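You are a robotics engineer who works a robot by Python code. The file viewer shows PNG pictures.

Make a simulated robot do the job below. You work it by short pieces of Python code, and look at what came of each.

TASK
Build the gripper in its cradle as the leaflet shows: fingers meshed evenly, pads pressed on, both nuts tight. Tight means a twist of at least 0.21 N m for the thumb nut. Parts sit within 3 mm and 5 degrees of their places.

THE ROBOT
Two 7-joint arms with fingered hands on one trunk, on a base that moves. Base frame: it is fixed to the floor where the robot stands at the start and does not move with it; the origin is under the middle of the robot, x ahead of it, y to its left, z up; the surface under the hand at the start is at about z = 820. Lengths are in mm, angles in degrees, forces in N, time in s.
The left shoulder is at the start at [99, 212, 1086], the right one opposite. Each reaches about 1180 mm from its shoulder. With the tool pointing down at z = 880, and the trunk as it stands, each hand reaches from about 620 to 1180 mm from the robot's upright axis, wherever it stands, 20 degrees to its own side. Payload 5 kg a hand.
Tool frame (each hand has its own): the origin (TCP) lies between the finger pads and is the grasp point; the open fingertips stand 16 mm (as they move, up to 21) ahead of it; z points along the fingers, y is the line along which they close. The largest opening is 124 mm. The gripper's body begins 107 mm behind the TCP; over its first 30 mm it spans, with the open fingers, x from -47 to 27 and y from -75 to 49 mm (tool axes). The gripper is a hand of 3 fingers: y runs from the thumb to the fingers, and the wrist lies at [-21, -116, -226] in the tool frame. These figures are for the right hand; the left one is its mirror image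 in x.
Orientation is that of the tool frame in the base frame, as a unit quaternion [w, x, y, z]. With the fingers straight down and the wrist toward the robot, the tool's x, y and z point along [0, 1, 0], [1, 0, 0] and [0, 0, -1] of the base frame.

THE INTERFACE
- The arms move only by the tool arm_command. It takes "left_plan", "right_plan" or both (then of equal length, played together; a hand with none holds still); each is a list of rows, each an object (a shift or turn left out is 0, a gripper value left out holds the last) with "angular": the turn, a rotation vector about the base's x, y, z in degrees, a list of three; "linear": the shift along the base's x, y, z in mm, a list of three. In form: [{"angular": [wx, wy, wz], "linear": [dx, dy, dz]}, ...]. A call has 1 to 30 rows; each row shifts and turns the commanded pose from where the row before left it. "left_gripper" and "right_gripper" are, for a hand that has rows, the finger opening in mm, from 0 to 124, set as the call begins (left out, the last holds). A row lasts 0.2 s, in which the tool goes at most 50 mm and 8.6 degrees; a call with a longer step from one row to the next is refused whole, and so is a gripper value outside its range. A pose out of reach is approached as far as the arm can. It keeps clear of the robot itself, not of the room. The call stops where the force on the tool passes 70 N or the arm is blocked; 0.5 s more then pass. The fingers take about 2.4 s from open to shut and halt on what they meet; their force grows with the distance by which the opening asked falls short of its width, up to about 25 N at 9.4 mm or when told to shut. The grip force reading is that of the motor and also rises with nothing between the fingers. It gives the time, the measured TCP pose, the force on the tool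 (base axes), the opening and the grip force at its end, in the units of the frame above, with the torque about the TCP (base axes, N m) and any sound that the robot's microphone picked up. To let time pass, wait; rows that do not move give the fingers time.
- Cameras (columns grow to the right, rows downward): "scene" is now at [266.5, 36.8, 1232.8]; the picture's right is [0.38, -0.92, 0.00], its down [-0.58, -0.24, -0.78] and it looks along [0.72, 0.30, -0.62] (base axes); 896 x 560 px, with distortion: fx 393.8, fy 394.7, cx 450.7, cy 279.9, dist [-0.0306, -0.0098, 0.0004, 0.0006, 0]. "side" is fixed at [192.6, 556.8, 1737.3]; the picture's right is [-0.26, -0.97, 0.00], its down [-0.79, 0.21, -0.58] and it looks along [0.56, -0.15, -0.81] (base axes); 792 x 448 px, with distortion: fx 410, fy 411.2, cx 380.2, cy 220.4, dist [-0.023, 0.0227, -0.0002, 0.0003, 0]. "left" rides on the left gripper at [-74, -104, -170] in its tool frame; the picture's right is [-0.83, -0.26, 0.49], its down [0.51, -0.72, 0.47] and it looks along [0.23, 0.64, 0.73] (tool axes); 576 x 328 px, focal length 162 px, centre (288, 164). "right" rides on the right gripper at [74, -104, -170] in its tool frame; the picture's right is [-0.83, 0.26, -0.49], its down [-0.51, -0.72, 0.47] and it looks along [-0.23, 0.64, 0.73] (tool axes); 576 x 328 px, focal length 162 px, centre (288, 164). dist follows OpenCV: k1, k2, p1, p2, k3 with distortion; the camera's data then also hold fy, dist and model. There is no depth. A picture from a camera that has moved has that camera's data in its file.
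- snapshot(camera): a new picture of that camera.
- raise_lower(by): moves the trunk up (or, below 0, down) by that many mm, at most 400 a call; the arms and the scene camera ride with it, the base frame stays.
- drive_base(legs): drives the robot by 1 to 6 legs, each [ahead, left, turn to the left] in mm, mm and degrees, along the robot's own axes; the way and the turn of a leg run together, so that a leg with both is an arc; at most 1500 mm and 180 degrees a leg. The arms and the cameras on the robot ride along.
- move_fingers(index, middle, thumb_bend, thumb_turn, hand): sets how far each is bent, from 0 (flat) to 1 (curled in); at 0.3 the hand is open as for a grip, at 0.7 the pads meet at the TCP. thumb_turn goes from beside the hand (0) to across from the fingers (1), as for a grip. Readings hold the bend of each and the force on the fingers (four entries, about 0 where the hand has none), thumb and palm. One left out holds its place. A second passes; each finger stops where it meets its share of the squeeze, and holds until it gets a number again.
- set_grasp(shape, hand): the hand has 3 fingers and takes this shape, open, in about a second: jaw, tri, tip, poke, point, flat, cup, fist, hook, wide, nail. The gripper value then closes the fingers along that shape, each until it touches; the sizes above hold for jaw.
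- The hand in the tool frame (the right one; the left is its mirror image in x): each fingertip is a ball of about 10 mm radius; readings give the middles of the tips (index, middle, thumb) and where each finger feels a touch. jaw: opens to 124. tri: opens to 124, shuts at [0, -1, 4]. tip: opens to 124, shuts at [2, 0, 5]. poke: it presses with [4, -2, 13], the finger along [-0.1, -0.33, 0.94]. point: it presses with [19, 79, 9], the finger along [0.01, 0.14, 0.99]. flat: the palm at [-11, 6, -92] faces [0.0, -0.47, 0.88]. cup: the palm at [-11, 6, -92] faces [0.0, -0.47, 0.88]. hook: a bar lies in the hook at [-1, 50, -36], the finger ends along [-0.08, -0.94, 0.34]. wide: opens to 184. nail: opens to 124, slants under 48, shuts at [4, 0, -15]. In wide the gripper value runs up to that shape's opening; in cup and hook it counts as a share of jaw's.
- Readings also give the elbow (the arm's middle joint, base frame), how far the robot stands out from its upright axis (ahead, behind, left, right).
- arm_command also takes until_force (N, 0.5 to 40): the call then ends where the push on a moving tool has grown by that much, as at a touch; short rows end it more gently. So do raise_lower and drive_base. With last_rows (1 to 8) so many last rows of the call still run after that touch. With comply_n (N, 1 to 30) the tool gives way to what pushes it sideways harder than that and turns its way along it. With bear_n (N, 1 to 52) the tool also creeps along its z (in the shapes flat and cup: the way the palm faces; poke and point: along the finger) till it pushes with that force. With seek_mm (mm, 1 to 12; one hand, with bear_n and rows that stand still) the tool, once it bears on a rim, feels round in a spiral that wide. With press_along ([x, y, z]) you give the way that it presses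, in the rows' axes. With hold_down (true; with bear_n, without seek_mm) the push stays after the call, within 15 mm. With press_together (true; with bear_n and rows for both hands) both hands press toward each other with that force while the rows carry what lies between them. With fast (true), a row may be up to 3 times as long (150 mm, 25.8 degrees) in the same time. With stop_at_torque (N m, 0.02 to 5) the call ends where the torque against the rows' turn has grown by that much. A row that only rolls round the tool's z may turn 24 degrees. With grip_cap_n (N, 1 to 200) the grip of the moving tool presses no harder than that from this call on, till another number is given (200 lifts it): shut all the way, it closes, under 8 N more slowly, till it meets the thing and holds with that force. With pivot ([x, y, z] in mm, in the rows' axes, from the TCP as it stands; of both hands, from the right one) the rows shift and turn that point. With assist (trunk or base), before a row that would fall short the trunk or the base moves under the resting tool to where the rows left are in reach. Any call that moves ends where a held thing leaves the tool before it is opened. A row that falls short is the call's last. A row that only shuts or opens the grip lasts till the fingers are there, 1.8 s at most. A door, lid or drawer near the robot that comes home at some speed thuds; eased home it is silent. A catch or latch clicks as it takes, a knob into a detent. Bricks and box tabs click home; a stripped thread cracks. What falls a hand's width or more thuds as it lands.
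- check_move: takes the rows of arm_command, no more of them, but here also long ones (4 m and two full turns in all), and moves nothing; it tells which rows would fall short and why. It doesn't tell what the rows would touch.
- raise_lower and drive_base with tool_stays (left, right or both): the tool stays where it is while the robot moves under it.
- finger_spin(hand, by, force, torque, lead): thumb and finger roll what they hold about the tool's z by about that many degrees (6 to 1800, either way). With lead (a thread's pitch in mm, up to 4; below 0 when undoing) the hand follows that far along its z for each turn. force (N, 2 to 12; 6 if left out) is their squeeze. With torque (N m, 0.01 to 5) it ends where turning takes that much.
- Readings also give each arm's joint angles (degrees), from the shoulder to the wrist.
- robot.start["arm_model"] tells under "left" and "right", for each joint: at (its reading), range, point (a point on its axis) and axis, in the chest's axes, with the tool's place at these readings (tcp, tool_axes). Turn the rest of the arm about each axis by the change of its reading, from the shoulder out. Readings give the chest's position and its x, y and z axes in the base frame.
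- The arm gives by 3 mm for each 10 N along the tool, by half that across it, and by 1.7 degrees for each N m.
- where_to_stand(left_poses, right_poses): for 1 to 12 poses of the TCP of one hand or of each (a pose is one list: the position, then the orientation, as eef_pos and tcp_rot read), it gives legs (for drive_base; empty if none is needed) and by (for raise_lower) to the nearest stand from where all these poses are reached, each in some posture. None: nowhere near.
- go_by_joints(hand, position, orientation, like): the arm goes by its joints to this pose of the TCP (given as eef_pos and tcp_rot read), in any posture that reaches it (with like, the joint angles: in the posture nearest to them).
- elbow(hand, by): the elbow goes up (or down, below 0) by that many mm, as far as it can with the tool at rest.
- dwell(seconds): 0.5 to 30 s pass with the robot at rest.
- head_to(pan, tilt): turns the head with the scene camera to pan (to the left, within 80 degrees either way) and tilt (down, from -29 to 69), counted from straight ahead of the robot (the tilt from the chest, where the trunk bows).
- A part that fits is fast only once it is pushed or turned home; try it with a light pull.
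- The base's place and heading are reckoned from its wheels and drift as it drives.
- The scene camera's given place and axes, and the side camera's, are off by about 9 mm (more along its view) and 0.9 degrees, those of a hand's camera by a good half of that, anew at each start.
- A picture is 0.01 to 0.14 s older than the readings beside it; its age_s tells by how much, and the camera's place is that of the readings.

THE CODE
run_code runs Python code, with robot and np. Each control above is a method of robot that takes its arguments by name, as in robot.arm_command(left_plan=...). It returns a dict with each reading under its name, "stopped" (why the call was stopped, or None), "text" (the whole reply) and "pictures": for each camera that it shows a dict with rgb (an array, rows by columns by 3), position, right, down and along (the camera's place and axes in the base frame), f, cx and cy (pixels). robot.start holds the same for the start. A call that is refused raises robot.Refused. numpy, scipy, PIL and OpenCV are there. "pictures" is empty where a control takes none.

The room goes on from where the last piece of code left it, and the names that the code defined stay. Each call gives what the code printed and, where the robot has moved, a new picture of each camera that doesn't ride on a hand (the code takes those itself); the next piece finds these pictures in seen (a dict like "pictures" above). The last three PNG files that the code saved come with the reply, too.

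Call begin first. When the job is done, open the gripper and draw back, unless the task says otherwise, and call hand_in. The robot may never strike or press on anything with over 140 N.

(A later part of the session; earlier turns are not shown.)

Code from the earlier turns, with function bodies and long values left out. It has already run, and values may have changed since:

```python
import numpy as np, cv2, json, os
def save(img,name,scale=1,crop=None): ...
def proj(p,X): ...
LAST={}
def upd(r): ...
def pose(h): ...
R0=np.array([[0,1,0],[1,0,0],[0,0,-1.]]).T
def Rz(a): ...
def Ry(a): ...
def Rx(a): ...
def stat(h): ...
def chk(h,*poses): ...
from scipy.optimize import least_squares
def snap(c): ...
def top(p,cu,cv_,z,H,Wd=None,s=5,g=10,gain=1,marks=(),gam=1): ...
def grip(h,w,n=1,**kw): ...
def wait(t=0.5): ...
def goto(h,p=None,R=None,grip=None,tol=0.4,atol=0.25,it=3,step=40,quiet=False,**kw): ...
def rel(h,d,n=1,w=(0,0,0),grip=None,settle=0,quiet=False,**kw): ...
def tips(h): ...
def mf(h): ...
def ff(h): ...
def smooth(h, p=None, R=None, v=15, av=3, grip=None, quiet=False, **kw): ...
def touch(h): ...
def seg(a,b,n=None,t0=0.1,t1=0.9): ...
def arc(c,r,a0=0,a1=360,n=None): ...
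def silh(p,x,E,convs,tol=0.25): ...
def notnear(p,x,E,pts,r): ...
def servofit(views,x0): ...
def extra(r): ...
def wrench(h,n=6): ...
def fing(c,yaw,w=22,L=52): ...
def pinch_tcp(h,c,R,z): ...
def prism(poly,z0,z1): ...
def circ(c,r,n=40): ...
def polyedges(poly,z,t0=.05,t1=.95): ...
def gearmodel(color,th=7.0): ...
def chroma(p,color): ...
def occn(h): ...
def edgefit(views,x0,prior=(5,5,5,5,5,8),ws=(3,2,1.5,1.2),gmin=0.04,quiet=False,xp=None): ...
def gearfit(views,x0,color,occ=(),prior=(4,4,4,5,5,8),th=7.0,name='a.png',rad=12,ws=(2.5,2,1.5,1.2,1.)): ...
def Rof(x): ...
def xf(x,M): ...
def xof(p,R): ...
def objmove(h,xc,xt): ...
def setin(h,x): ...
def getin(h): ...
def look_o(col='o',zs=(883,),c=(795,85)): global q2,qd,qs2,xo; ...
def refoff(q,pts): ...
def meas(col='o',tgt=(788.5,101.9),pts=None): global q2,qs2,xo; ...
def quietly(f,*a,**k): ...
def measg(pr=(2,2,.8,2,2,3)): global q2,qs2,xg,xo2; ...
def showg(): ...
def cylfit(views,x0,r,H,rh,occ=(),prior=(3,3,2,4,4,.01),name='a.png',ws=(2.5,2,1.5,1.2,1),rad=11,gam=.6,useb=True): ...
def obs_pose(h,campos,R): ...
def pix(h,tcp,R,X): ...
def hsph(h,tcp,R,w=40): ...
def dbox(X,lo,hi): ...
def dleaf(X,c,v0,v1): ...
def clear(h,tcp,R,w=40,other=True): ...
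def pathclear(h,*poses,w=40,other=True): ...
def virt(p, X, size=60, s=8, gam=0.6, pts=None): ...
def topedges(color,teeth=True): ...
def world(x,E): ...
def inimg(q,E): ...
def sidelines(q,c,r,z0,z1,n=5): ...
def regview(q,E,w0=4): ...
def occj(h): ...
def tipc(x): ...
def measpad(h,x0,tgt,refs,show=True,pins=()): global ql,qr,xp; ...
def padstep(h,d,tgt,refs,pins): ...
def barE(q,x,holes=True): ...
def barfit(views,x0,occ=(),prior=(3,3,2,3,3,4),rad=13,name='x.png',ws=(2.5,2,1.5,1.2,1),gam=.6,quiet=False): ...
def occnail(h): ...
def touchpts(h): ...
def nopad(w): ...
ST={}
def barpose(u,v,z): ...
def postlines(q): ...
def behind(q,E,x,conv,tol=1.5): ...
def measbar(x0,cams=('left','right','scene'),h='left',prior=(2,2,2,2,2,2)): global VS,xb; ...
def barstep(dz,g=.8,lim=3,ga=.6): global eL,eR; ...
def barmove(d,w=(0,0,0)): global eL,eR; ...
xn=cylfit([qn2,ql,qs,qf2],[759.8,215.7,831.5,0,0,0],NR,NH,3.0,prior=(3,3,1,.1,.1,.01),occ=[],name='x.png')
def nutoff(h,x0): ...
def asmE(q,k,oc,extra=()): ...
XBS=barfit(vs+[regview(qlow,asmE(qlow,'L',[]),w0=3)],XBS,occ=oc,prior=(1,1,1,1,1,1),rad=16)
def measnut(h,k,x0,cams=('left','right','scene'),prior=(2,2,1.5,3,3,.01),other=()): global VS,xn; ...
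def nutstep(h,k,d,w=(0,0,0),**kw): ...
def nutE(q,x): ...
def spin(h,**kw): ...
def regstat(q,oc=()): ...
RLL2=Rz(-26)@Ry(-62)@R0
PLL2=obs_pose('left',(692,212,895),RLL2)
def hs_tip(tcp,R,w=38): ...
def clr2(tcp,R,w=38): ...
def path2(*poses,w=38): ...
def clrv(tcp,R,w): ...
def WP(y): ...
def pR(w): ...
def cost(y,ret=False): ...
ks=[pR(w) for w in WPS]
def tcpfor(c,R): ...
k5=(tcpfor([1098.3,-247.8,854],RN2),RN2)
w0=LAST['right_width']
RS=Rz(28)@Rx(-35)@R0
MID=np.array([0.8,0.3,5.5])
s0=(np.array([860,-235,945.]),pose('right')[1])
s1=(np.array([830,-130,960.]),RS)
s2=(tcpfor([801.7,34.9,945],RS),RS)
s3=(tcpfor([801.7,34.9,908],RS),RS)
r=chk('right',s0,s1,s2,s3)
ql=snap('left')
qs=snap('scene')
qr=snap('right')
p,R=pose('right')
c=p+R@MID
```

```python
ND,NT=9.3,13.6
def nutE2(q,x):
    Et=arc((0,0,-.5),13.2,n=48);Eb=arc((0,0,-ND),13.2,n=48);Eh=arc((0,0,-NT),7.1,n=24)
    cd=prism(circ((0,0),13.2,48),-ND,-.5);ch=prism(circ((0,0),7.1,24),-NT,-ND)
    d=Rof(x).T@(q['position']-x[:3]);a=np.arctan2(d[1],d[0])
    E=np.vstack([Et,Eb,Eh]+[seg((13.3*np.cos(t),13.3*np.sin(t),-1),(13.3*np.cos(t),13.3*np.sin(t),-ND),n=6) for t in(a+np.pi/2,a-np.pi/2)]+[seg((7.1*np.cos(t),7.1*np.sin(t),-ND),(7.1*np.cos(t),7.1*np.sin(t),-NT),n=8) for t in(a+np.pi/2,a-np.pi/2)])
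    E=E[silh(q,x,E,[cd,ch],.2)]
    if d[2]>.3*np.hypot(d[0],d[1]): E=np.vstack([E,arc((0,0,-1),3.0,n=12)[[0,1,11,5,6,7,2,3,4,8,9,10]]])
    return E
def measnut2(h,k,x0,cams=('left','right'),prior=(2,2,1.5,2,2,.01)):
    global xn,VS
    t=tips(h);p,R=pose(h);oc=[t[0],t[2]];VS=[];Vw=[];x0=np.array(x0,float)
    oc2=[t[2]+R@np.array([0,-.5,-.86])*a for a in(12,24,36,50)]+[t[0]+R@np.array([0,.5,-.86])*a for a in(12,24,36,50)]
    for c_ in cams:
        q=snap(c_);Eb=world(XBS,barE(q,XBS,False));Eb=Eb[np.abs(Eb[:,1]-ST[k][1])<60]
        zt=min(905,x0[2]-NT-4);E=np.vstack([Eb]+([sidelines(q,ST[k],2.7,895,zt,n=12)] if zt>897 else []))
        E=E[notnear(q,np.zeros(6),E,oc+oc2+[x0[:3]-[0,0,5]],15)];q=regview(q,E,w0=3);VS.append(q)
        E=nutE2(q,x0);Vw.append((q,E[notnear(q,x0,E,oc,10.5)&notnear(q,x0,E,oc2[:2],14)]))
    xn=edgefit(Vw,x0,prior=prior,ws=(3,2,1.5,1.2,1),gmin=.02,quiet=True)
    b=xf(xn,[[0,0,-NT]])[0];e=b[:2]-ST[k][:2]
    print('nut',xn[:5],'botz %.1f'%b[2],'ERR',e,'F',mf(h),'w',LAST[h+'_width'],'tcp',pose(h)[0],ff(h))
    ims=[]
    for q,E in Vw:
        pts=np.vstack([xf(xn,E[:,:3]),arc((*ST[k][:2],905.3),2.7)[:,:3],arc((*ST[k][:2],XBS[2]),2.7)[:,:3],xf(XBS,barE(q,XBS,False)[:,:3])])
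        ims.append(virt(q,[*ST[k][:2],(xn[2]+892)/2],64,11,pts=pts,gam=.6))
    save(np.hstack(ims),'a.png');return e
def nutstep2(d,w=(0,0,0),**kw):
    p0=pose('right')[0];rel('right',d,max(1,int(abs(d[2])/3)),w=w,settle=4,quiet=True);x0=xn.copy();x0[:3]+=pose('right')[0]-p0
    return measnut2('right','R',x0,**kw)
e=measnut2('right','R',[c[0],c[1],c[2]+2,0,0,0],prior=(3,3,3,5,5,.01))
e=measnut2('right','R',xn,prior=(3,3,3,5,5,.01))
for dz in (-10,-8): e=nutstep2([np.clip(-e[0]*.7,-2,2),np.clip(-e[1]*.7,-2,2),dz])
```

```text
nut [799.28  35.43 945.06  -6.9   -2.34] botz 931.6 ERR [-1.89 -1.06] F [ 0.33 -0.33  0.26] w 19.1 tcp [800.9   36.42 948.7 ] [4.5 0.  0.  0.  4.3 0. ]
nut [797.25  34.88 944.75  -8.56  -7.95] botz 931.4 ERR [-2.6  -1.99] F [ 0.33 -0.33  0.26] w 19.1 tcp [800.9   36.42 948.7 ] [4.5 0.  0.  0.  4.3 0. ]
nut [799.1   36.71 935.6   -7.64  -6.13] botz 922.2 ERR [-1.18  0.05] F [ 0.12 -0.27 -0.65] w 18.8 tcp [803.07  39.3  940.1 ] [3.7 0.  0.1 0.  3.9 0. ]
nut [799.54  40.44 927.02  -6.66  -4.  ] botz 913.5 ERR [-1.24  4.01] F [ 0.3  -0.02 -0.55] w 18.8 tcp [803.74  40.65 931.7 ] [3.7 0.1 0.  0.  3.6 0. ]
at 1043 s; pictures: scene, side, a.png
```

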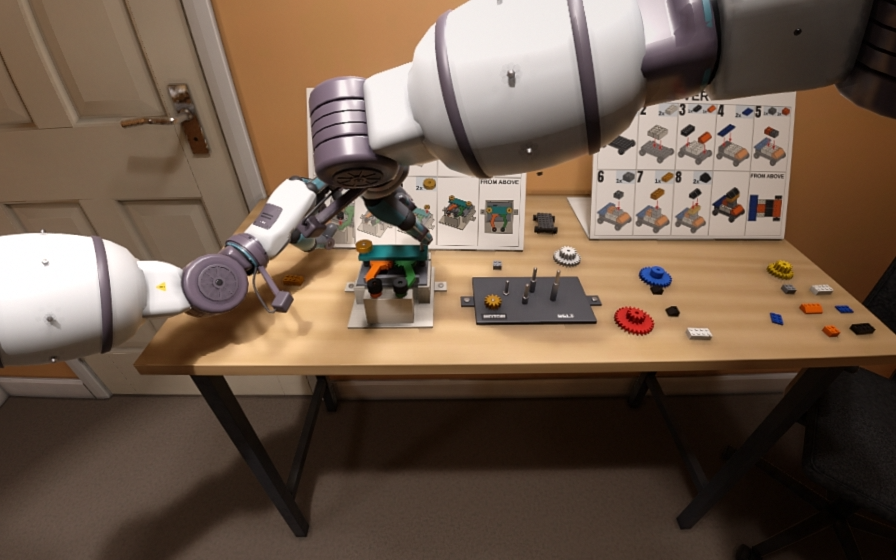

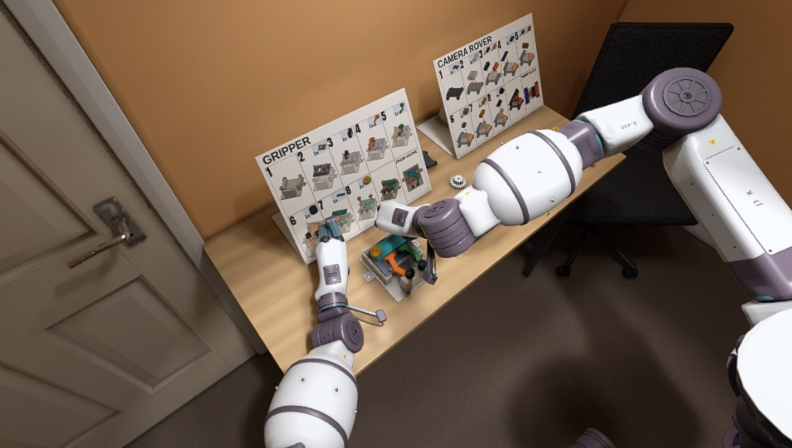

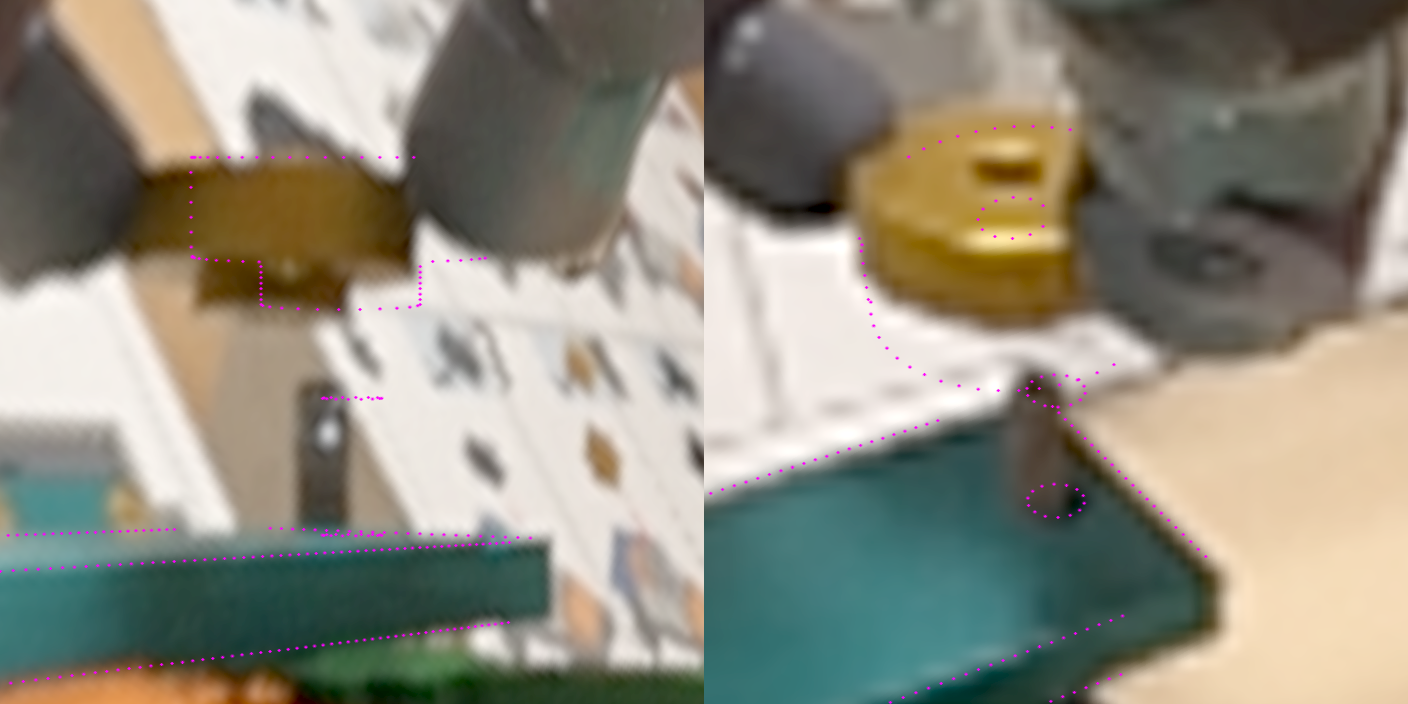

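```python
def vray(q,X,size,s,px):
    X=np.array(X,float);d=X-q['position'];d/=np.linalg.norm(d);ex=np.cross(d,[0,0,1]);ex/=np.linalg.norm(ex);ey=np.cross(d,ex);O=X-(ex+ey)*size/2
    return O+ex*(px[0]+.5)/s+ey*(px[1]+.5)/s
def relsolve(obs,X,size,s,stud):
    # obs: (view, stud-top px, [(px, dz of the point on the nut axis)])
    def res(x):
        r=[]
        for q,sp,L in obs:
            off=proj(q,vray(q,X,size,s,sp))[0]-proj(q,stud)[0]
            for px,dz in L: r+=list((proj(q,x+[0,0,dz])[0]+off-proj(q,vray(q,X,size,s,px))[0]))
        return np.array(r)
    o=least_squares(res,np.array(stud)+[0,0,20.]);print('nut top',o.x,'err',o.x[:2]-stud[:2],'res px',o.fun);return o.x
Xv=[*ST['R'][:2],(xn[2]+892)/2];STOP=np.array([*ST['R'][:2],905.3])
print([q['position'] for q in VS],[q['reg'] for q in VS])
xm=relsolve([(VS[0],(323,409),[((272,297),-NT)]),(VS[1],(1033-704,400),[((1008-704,165),-0.8)])],Xv,64,11,STOP)
p,R=pose('right');print(R.T@(xm-p))
```

```text
[array([691.67, 216.26, 898.29]), array([ 636.66,  129.02, 1029.6 ])] [array([-0.73,  0.22, -0.18]), array([-1.34, -0.25, -0.62])]
nut top [806.61  35.29 928.96] err [4.88 0.43] res px [ 0.36  0.08  0.48 -0.46]
[-3.43  0.03  5.72]
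at 1043 s; pictures: none, as the robot has not moved
```

```python
def look2(zc=912,size=56,s=12):
    global VS,Xv
    VS=[snap('left'),snap('right')];Xv=[*ST['R'][:2],zc];ims=[]
    for q in VS:
        im=virt(q,Xv,size,s,gam=.55)
        for x in range(0,size*s,48):
            cv2.putText(im,str(x),(x,10),0,.33,(255,0,0),1);cv2.putText(im,str(x),(0,x+4),0,.33,(255,0,0),1)
            for y in range(0,size*s,48): cv2.drawMarker(im,(x,y),(255,0,0),0,3,1)
        ims.append(im)
    save(np.hstack(ims),'a.png');print(pose('right')[0],mf('right'),ff('right'),LAST['right_width'])
rel('right',[-4.7,-0.4,-3],3,settle=4,quiet=True);look2()
```

```text
[798.38  38.44 927.9 ] [-0.19 -0.21 -0.37] [3.7 0.  0.  0.1 3.8 0. ] 18.8
at 1044 s; pictures: scene, side, a.png
```

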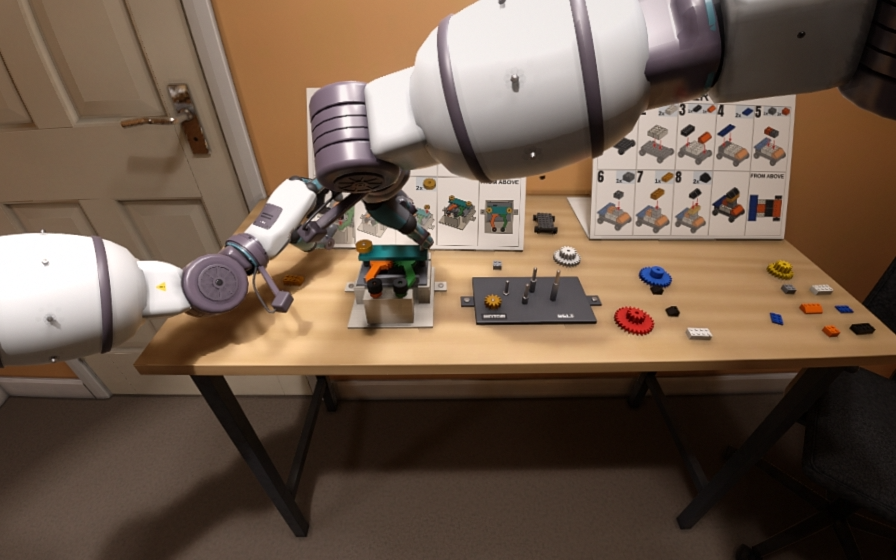

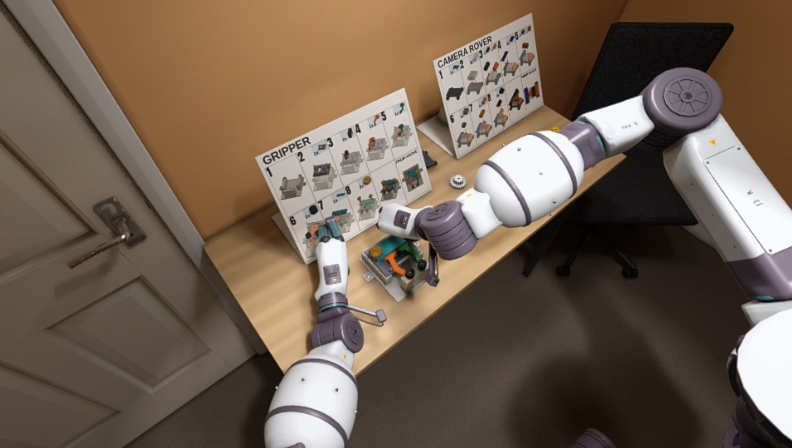

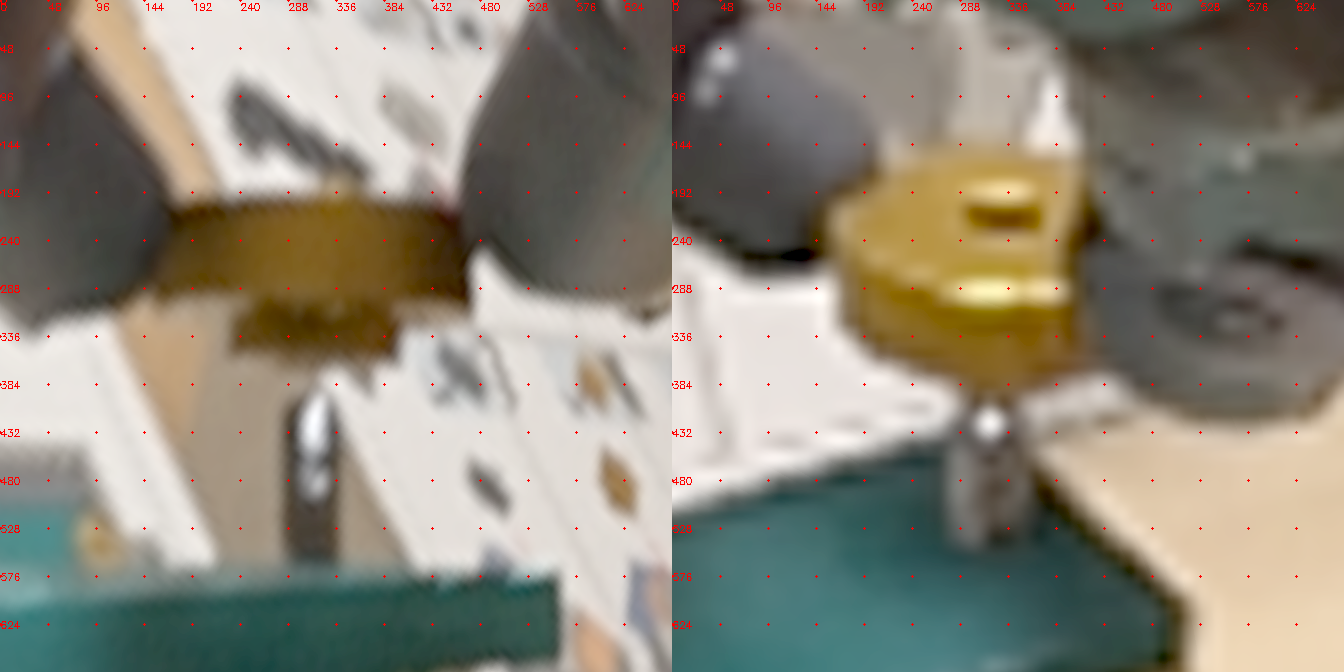

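```python
xm=relsolve([(VS[0],(311,425),[((314,354),-NT)]),(VS[1],(316,428),[((331,213),-0.8)])],Xv,56,12,STOP)
e=xm[:2]-STOP[:2]
rel('right',[-e[0]*.8,-e[1]*.8,-1.5],1,settle=4,quiet=True);look2()
```

```text
nut top [802.96  32.47 925.04] err [ 1.22 -2.39] res px [-0.16 -0.04 -0.24  0.21]
[797.32  41.37 926.  ] [ 0.01 -0.01 -0.84] [3.8 0.  0.  0.  3.7 0.1] 18.8
at 1045 s; pictures: scene, side, a.png
```

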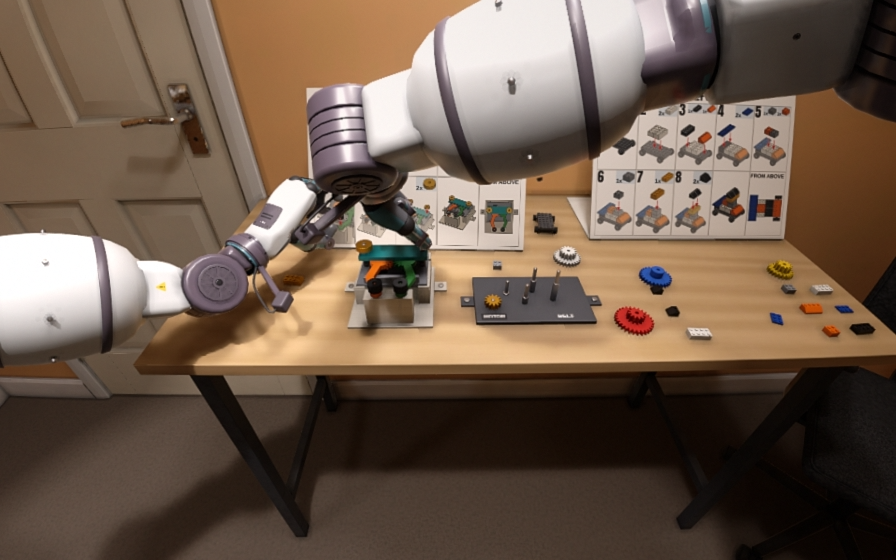

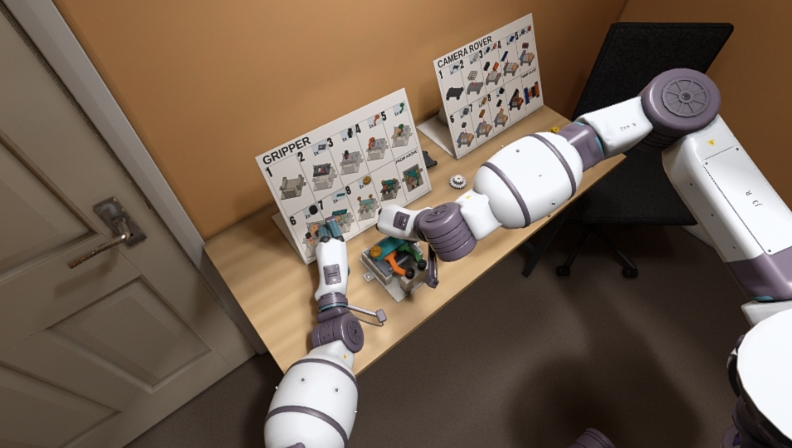

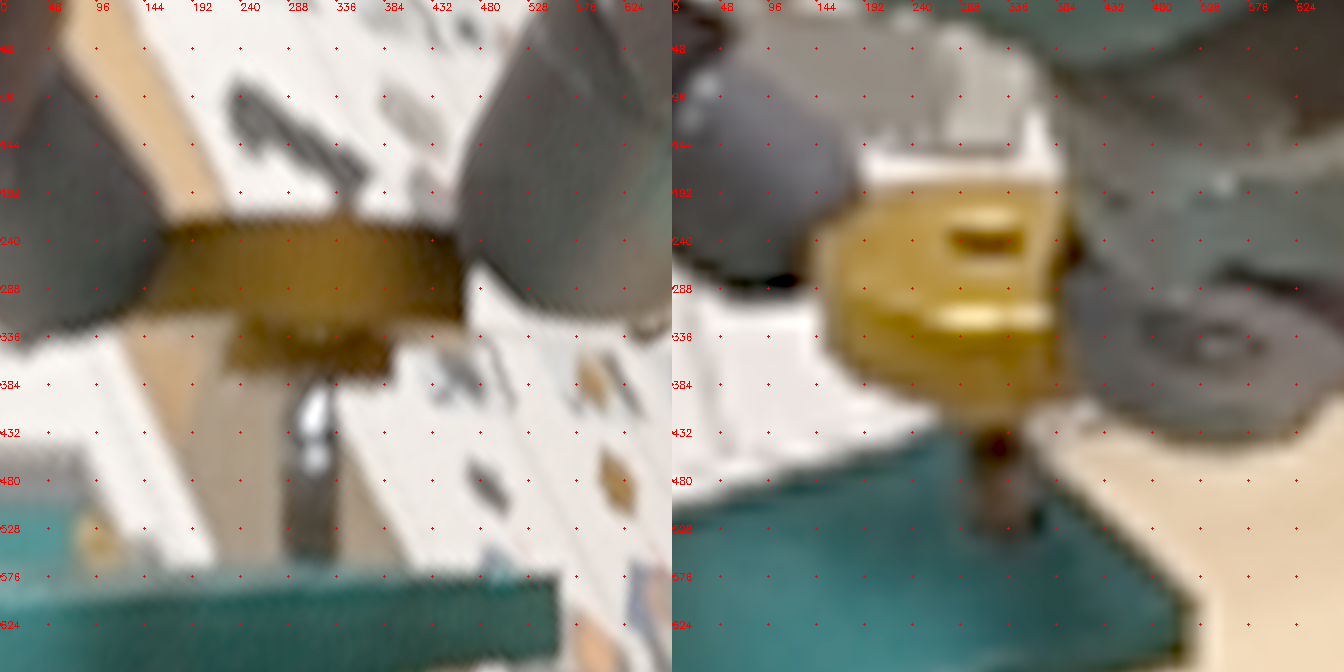

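```python
tgp=pose('right')[0]+[0,-0.6,0];acc=np.zeros(3)
for i in range(6):
    rel('right',[0,-0.3 if i<2 else 0,-1.0],1,settle=4,quiet=True);f=mf('right');print(pose('right')[0],f,ff('right'),touch('right'))
    if f[2]>0.6 or np.hypot(f[0],f[1])>2.5: break
look2()
```

```text
[798.34  40.95 925.3 ] [ 0.12  0.03 -0.33] [3.8 0.1 0.  0.  3.8 0. ] right_touch: [[1.2, 13.8, 6.4], -, [0.7, -13.2, 6.5]]
[797.39  40.48 924.6 ] [-0.05 -0.22 -0.29] [3.8 0.  0.  0.1 3.7 0.1] right_touch: [[0.4, 14.2, 6.5], -, [0.4, -13.4, 6.6]]
[796.82  39.63 923.1 ] [ 0.27 -0.16 -0.25] [3.8 0.1 0.  0.1 3.7 0.1] right_touch: [[0.6, 13.3, 7.7], -, [1.0, -13.0, 5.3]]
[796.82  39.63 923.2 ] [-0.17 -0.32 -0.36] [3.8 0.  0.  0.1 3.7 0.1] right_touch: [[0.8, 13.6, 6.4], -, [0.7, -13.2, 6.2]]
[796.56  40.82 922.1 ] [ 0.83  0.1  -0.54] [4.3 0.  0.  0.  3.5 0. ] right_touch: [[0.7, 14.5, 7.4], -, [1.1, -13.5, 6.3]]
[796.78  39.54 919.7 ] [ 0.47 -0.11 -0.28] [4.1 0.  0.  0.1 3.6 0. ] right_touch: [[1.3, 13.9, 6.7], -, [0.8, -13.9, 6.8]]
[796.78  39.54 919.7 ] [ 0.47 -0.11 -0.28] [4.1 0.  0.  0.1 3.6 0. ] 18.8
at 1052 s; pictures: scene, side, a.png
```

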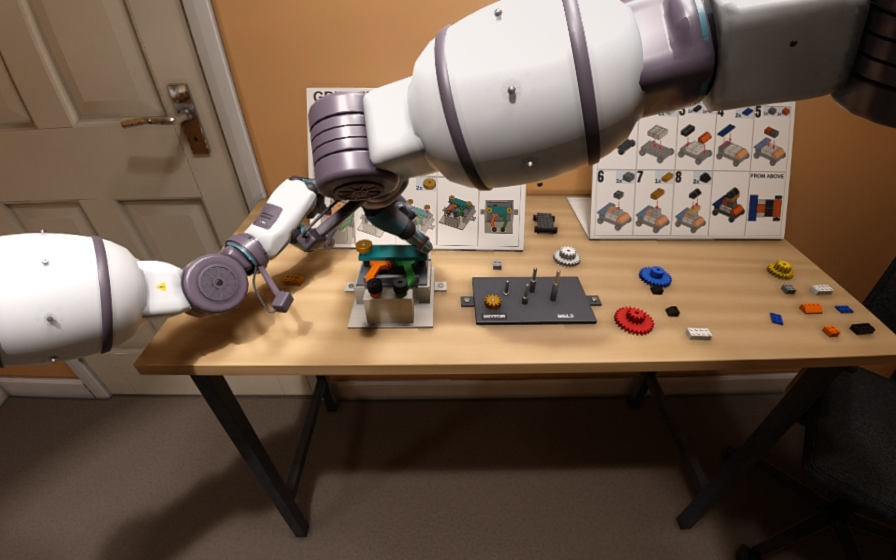

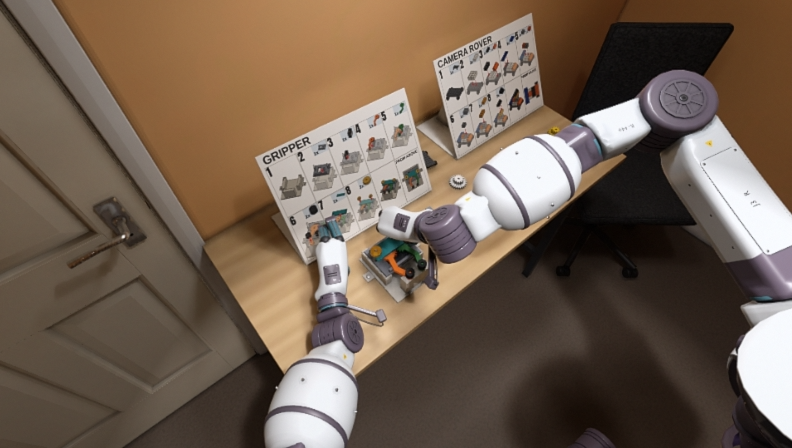

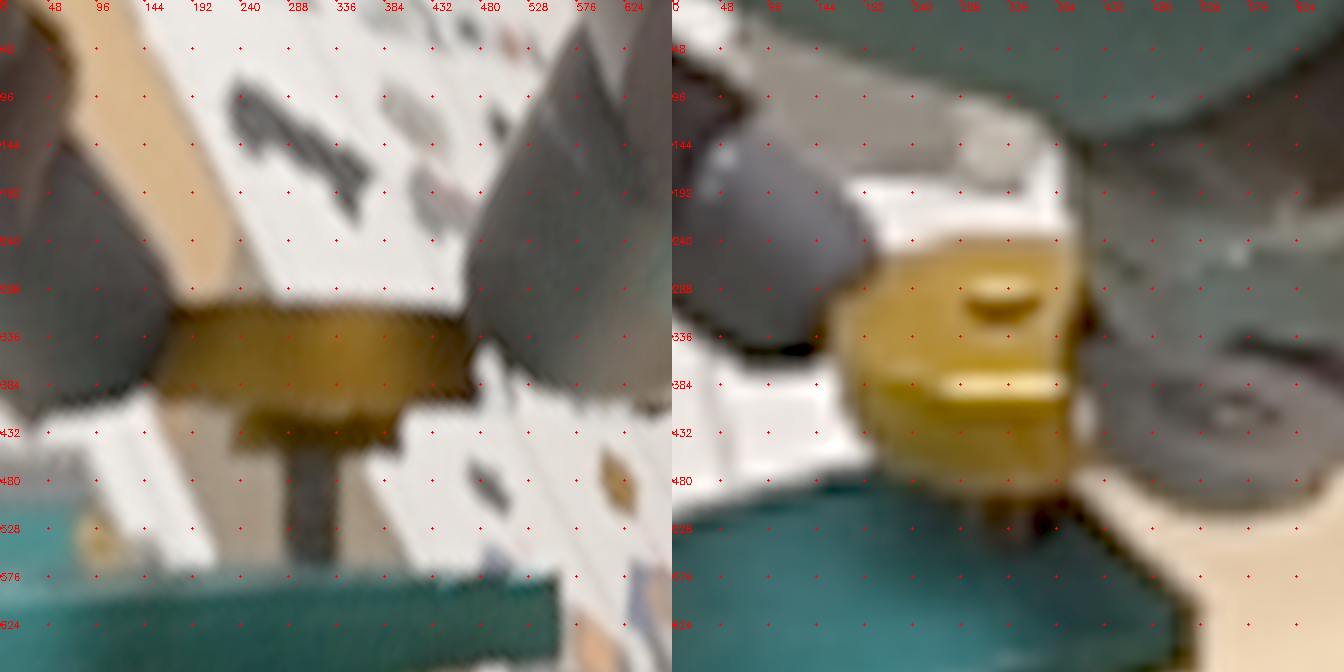

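```python
yw=np.array([np.cos(np.radians(28)),np.sin(np.radians(28)),0])
for i in range(10):
    f=mf('right');df=ff('right')[0]-ff('right')[4]
    d=yw*np.clip(df*.5,-.5,.5)+np.cross([0,0,1],yw)*np.clip(np.cross([0,0,1],yw)@f*.3,-.4,.4)+[0,0,-1]
    rel('right',d,1,settle=4,quiet=True);f=mf('right');print(pose('right')[0],f,ff('right'),touch('right'))
    if f[2]>1.2 or np.hypot(f[0],f[1])>2.5: break
look2(905)
```

```text
[797.69  40.68 919.3 ] [ 0.34  0.02 -0.21] [4.1 0.1 0.  0.1 3.8 0. ] right_touch: [[0.4, 13.2, 7.1], -, [0.4, -12.3, 6.3]]
[797.69  40.68 919.3 ] [ 0.42 -0.04 -0.56] [4.  0.  0.  0.  3.6 0.1] right_touch: [[1.0, 13.7, 6.6], -, [1.3, -12.6, 5.6]]
[797.42  39.27 916.9 ] [ 0.07 -0.31 -0.35] [4.2 0.  0.1 0.1 4.  0.1] right_touch: [[0.9, 12.3, 5.9], -, [-0.4, -12.8, 6.1]]
[797.11  40.59 916.2 ] [ 0.54 -0.35 -1.19] [4.2 0.  0.  0.  4.  0. ] right_touch: [[1.1, 12.6, 6.3], -, [1.1, -12.4, 5.9]]
[797.61  40.49 916.  ] [ 0.29  0.11 -1.45] [4.3 0.1 0.  0.1 4.1 0.1] right_touch: [[0.4, 12.8, 5.9], -, [0.6, -12.9, 5.9]]
[798.33  40.41 915.4 ] [0.48 0.18 0.09] [4.7 0.1 0.1 0.  4.3 0.1] right_touch: [[1.0, 14.3, 5.7], -, [-0.2, -12.7, 5.5]]
[798.24  40.45 914.9 ] [ 0.2  -0.08  1.75] [4.7 0.  0.  0.  4.7 0.1] right_touch: [[1.2, 14.0, 6.1], -, [0.1, -12.9, 5.8]]
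[798.24  40.45 914.9 ] [ 0.2  -0.08  1.75] [4.7 0.  0.  0.  4.7 0.1] 20.2
at 1061 s; pictures: scene, side, a.png
```

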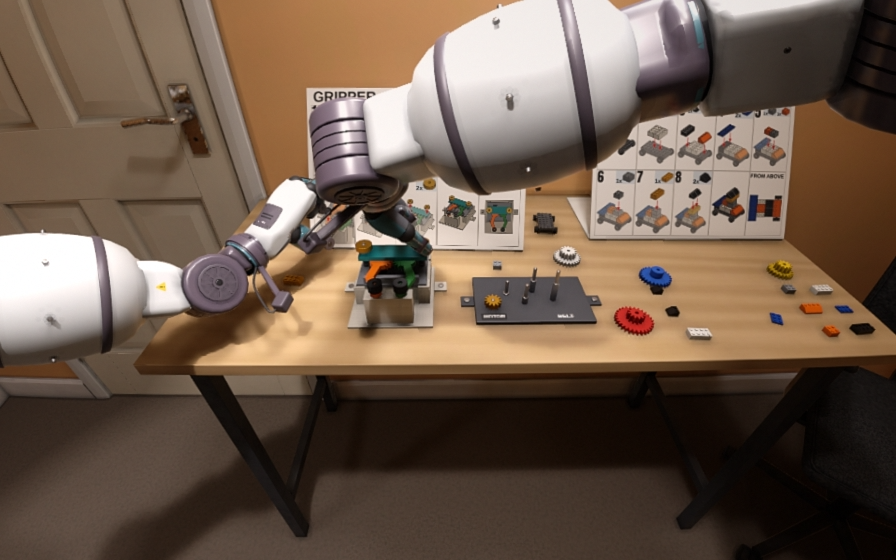

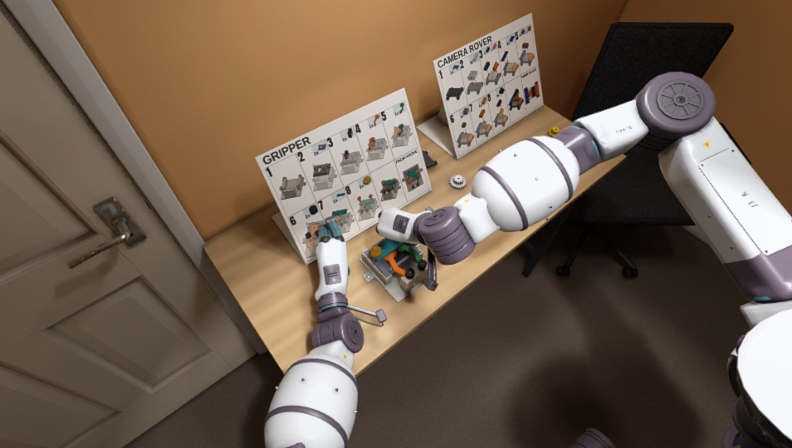

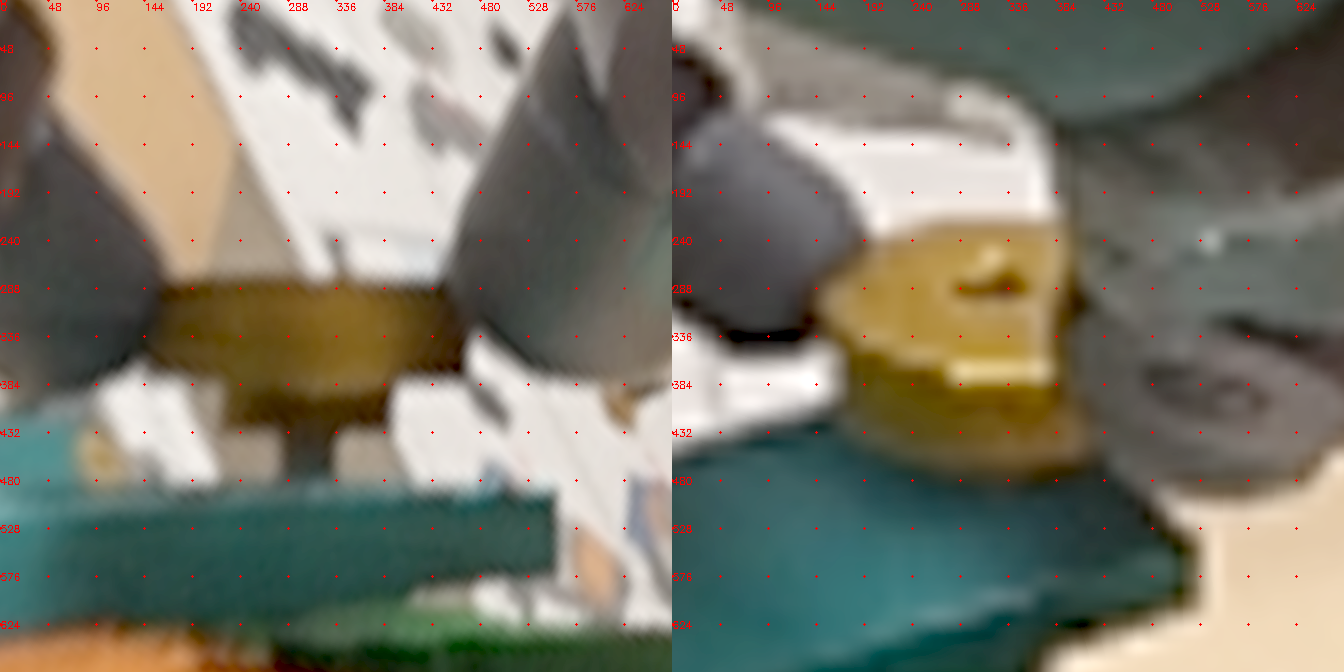

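```python
rel('right',[0,0,0.8],settle=3,quiet=True)
for w in (24,30,38): grip('right',w,3);print(w,LAST['right_width'],mf('right'),ff('right'))
smooth('right',pose('right')[0]+[0,0,45],v=6)
Rr=Rz(12)@Ry(-1.5)@R0
t1=(np.array([801,32,950.]),Rr);print(pathclear('right',t1,w=38),clear('right',[801,31,905],Rr,38))
smooth('right',*t1,v=8,av=3)
upd(robot.set_grasp(shape='nail',hand='right'));grip('right',38,10,grip_cap_n=200);print(LAST['right_fingertips'])
goto('right',pinch_tcp('right',[801.7,34.9],Rr,912),Rr,it=2,step=10);print(tips('right'))
look2(912);qs=snap('scene');t=tips('right');mk=[(801.7,34.9,13.3),(t[0][0],t[0][1],10),(t[2][0],t[2][1],10)]
save(np.hstack([top(q,802,35,910.3,80,80,s=8,gam=.6,marks=mk) for q in (VS[1],qs)]),'b.png')
```

```text
24 23.1 [0.35 0.34 0.4 ] [0.2 0.  0.  0.1 0.3 0.1]
30 28.2 [-0.23  0.03  0.19] [0. 0. 0. 0. 0. 0.]
38 33.8 [ 0.02  0.08 -0.05] [0.  0.1 0.  0.  0.1 0. ]
right p [798.76  40.12 957.8 ] yaw 28.0 tilt 34.8 F [-0.05  0.13  0.1 ] T [0.04 0.01 0.  ] w 33.8 g 0.1 ff [0.0, 0.0, 0.0, 0.0, 0.1, 0.0] stop None
{'table': (112, 0), 'cradle': (22, 0), 'leaf1': (110, 10), 'leaf2': (344, 9), 'wall': (281, 12), 'other': (60, 8)}
22 {'table': (67, 0), 'cradle': (-14, 0), 'leaf1': (88, 10), 'leaf2': (334, 9), 'wall': (281, 12), 'other': (107, 8)}
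right p [799.68  31.94 951.3 ] yaw 11.7 tilt 1.5 F [-0.35 -0.07  1.4 ] T [-0.    0.02  0.04] w 33.8 g 0.1 ff [0.0, 0.0, 0.1, 0.0, 0.0, 0.1] stop None
[[3.8, 29.3, -15.0], [-13.0, -4.7, -56.7], [3.4, -30.2, -15.4]]
right p [802.9   30.82 912.5 ] yaw 12.1 tilt 1.4 F [ 0.59 -1.44  0.2 ] T [-0.04  0.01  0.04] w 38.3 g 0.0 ff [0.1, 0.0, 0.0, 0.0, 0.0, 0.0] stop None
[[830.39  40.58 928.21]
 [799.71  16.76 969.05]
 [772.31  27.71 927.17]]
[802.9   30.82 912.5 ] [-0.01  0.24 -0.02] [0.1 0.  0.  0.  0.  0. ] 38.3
at 1084 s; pictures: scene, side, a.png, b.png
```

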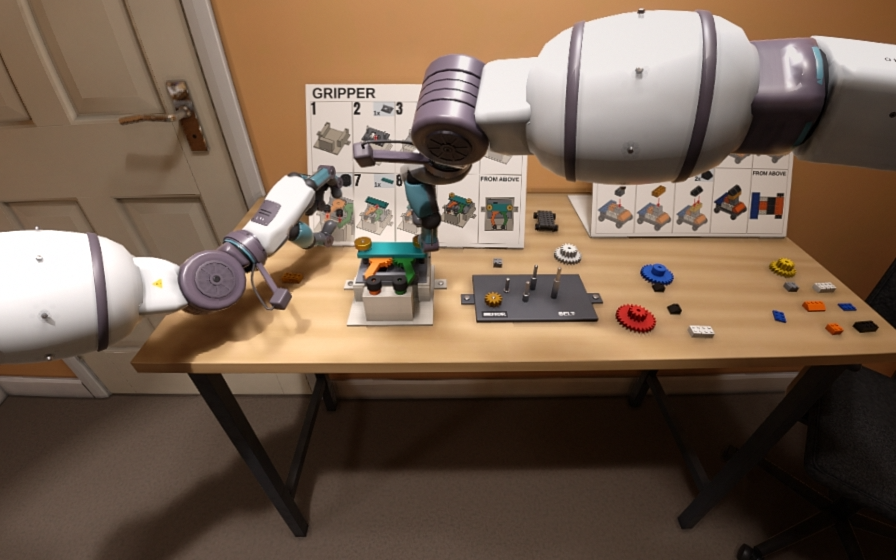

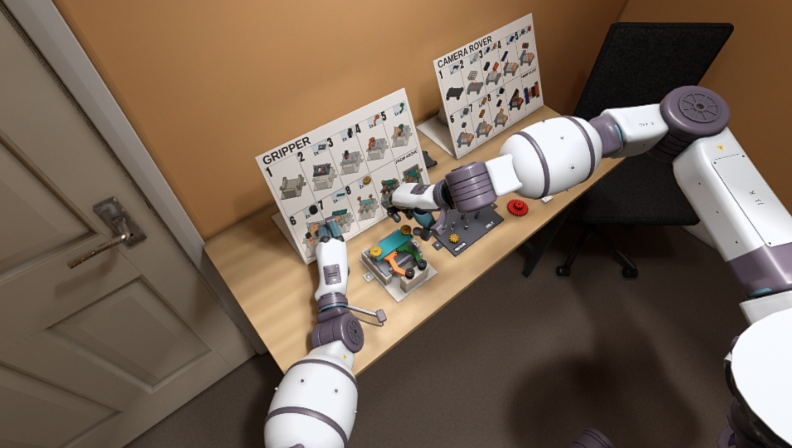

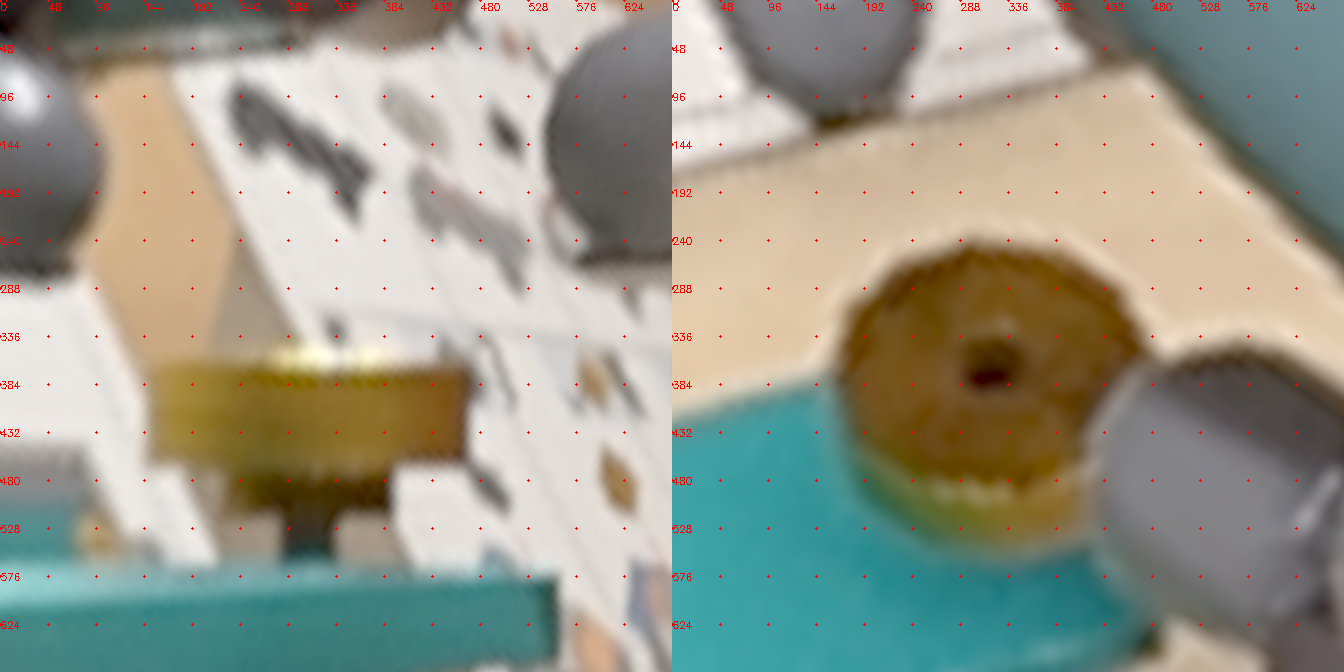

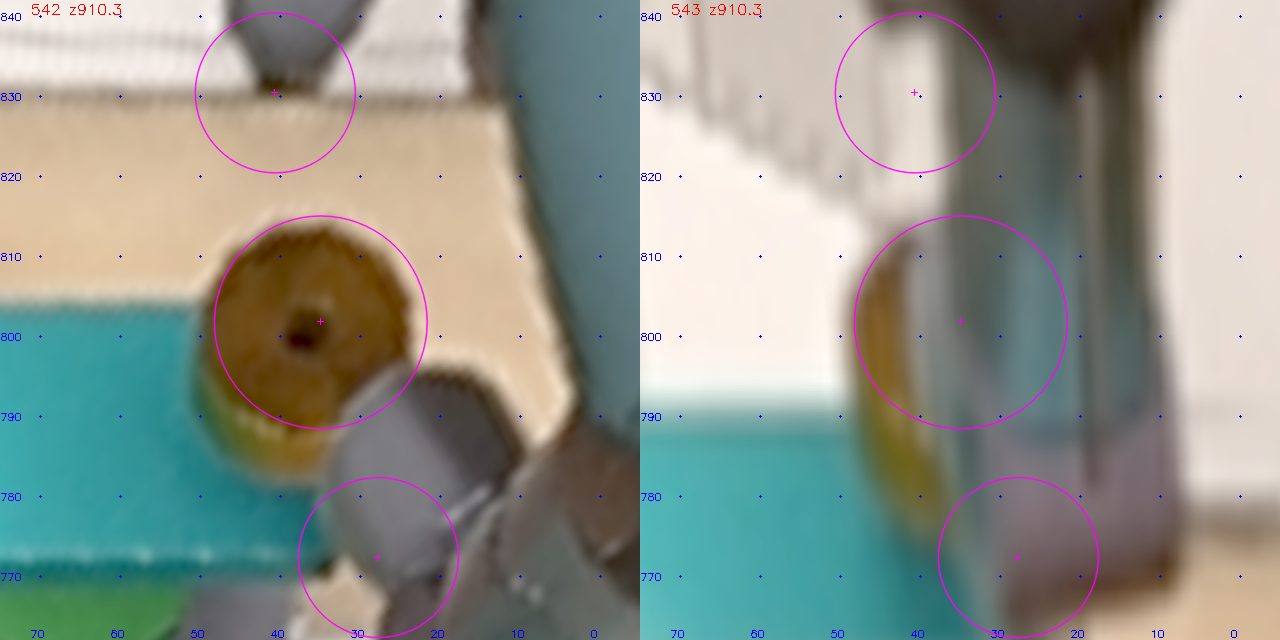

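```python
tg=pose('right')[0]+[-0.3,2.6,-20.5]
goto('right',tg+[0,0,6],Rr,it=1,step=4);goto('right',tg,Rr,it=2,step=2);print(ff('right'),tips('right'))
look2(905);t=tips('right');mk=[(801.7,34.9,13.3),(t[0][0],t[0][1],10),(t[2][0],t[2][1],10)]
save(np.hstack([top(q,802,35,910.3,80,80,s=8,gam=.6,marks=mk) for q in (VS[1],)]),'b.png')
```

```text
right p [802.4   33.52 897.6 ] yaw 12.1 tilt 1.4 F [-0.06 -0.41 -0.5 ] T [ 0.01 -0.    0.01] w 38.3 g 0.1 ff [0.0, 0.0, 0.1, 0.1, 0.0, 0.0] stop None
right p [802.03  32.37 893.1 ] yaw 11.9 tilt 1.4 F [-0.08 -0.18  0.6 ] T [ 0.02 -0.01 -0.01] w 38.3 g 0.2 ff [0.0, 0.1, 0.1, 0.0, 0.0, 0.0] stop None
[0.  0.1 0.1 0.  0.  0. ] [[829.56  42.01 908.81]
 [798.78  18.32 949.65]
 [771.42  29.4  907.77]]
[802.03  32.37 893.1 ] [-0.03 -0.03 -0.05] [0.  0.1 0.1 0.  0.  0. ] 38.3
at 1088 s; pictures: scene, side, a.png, b.png
```

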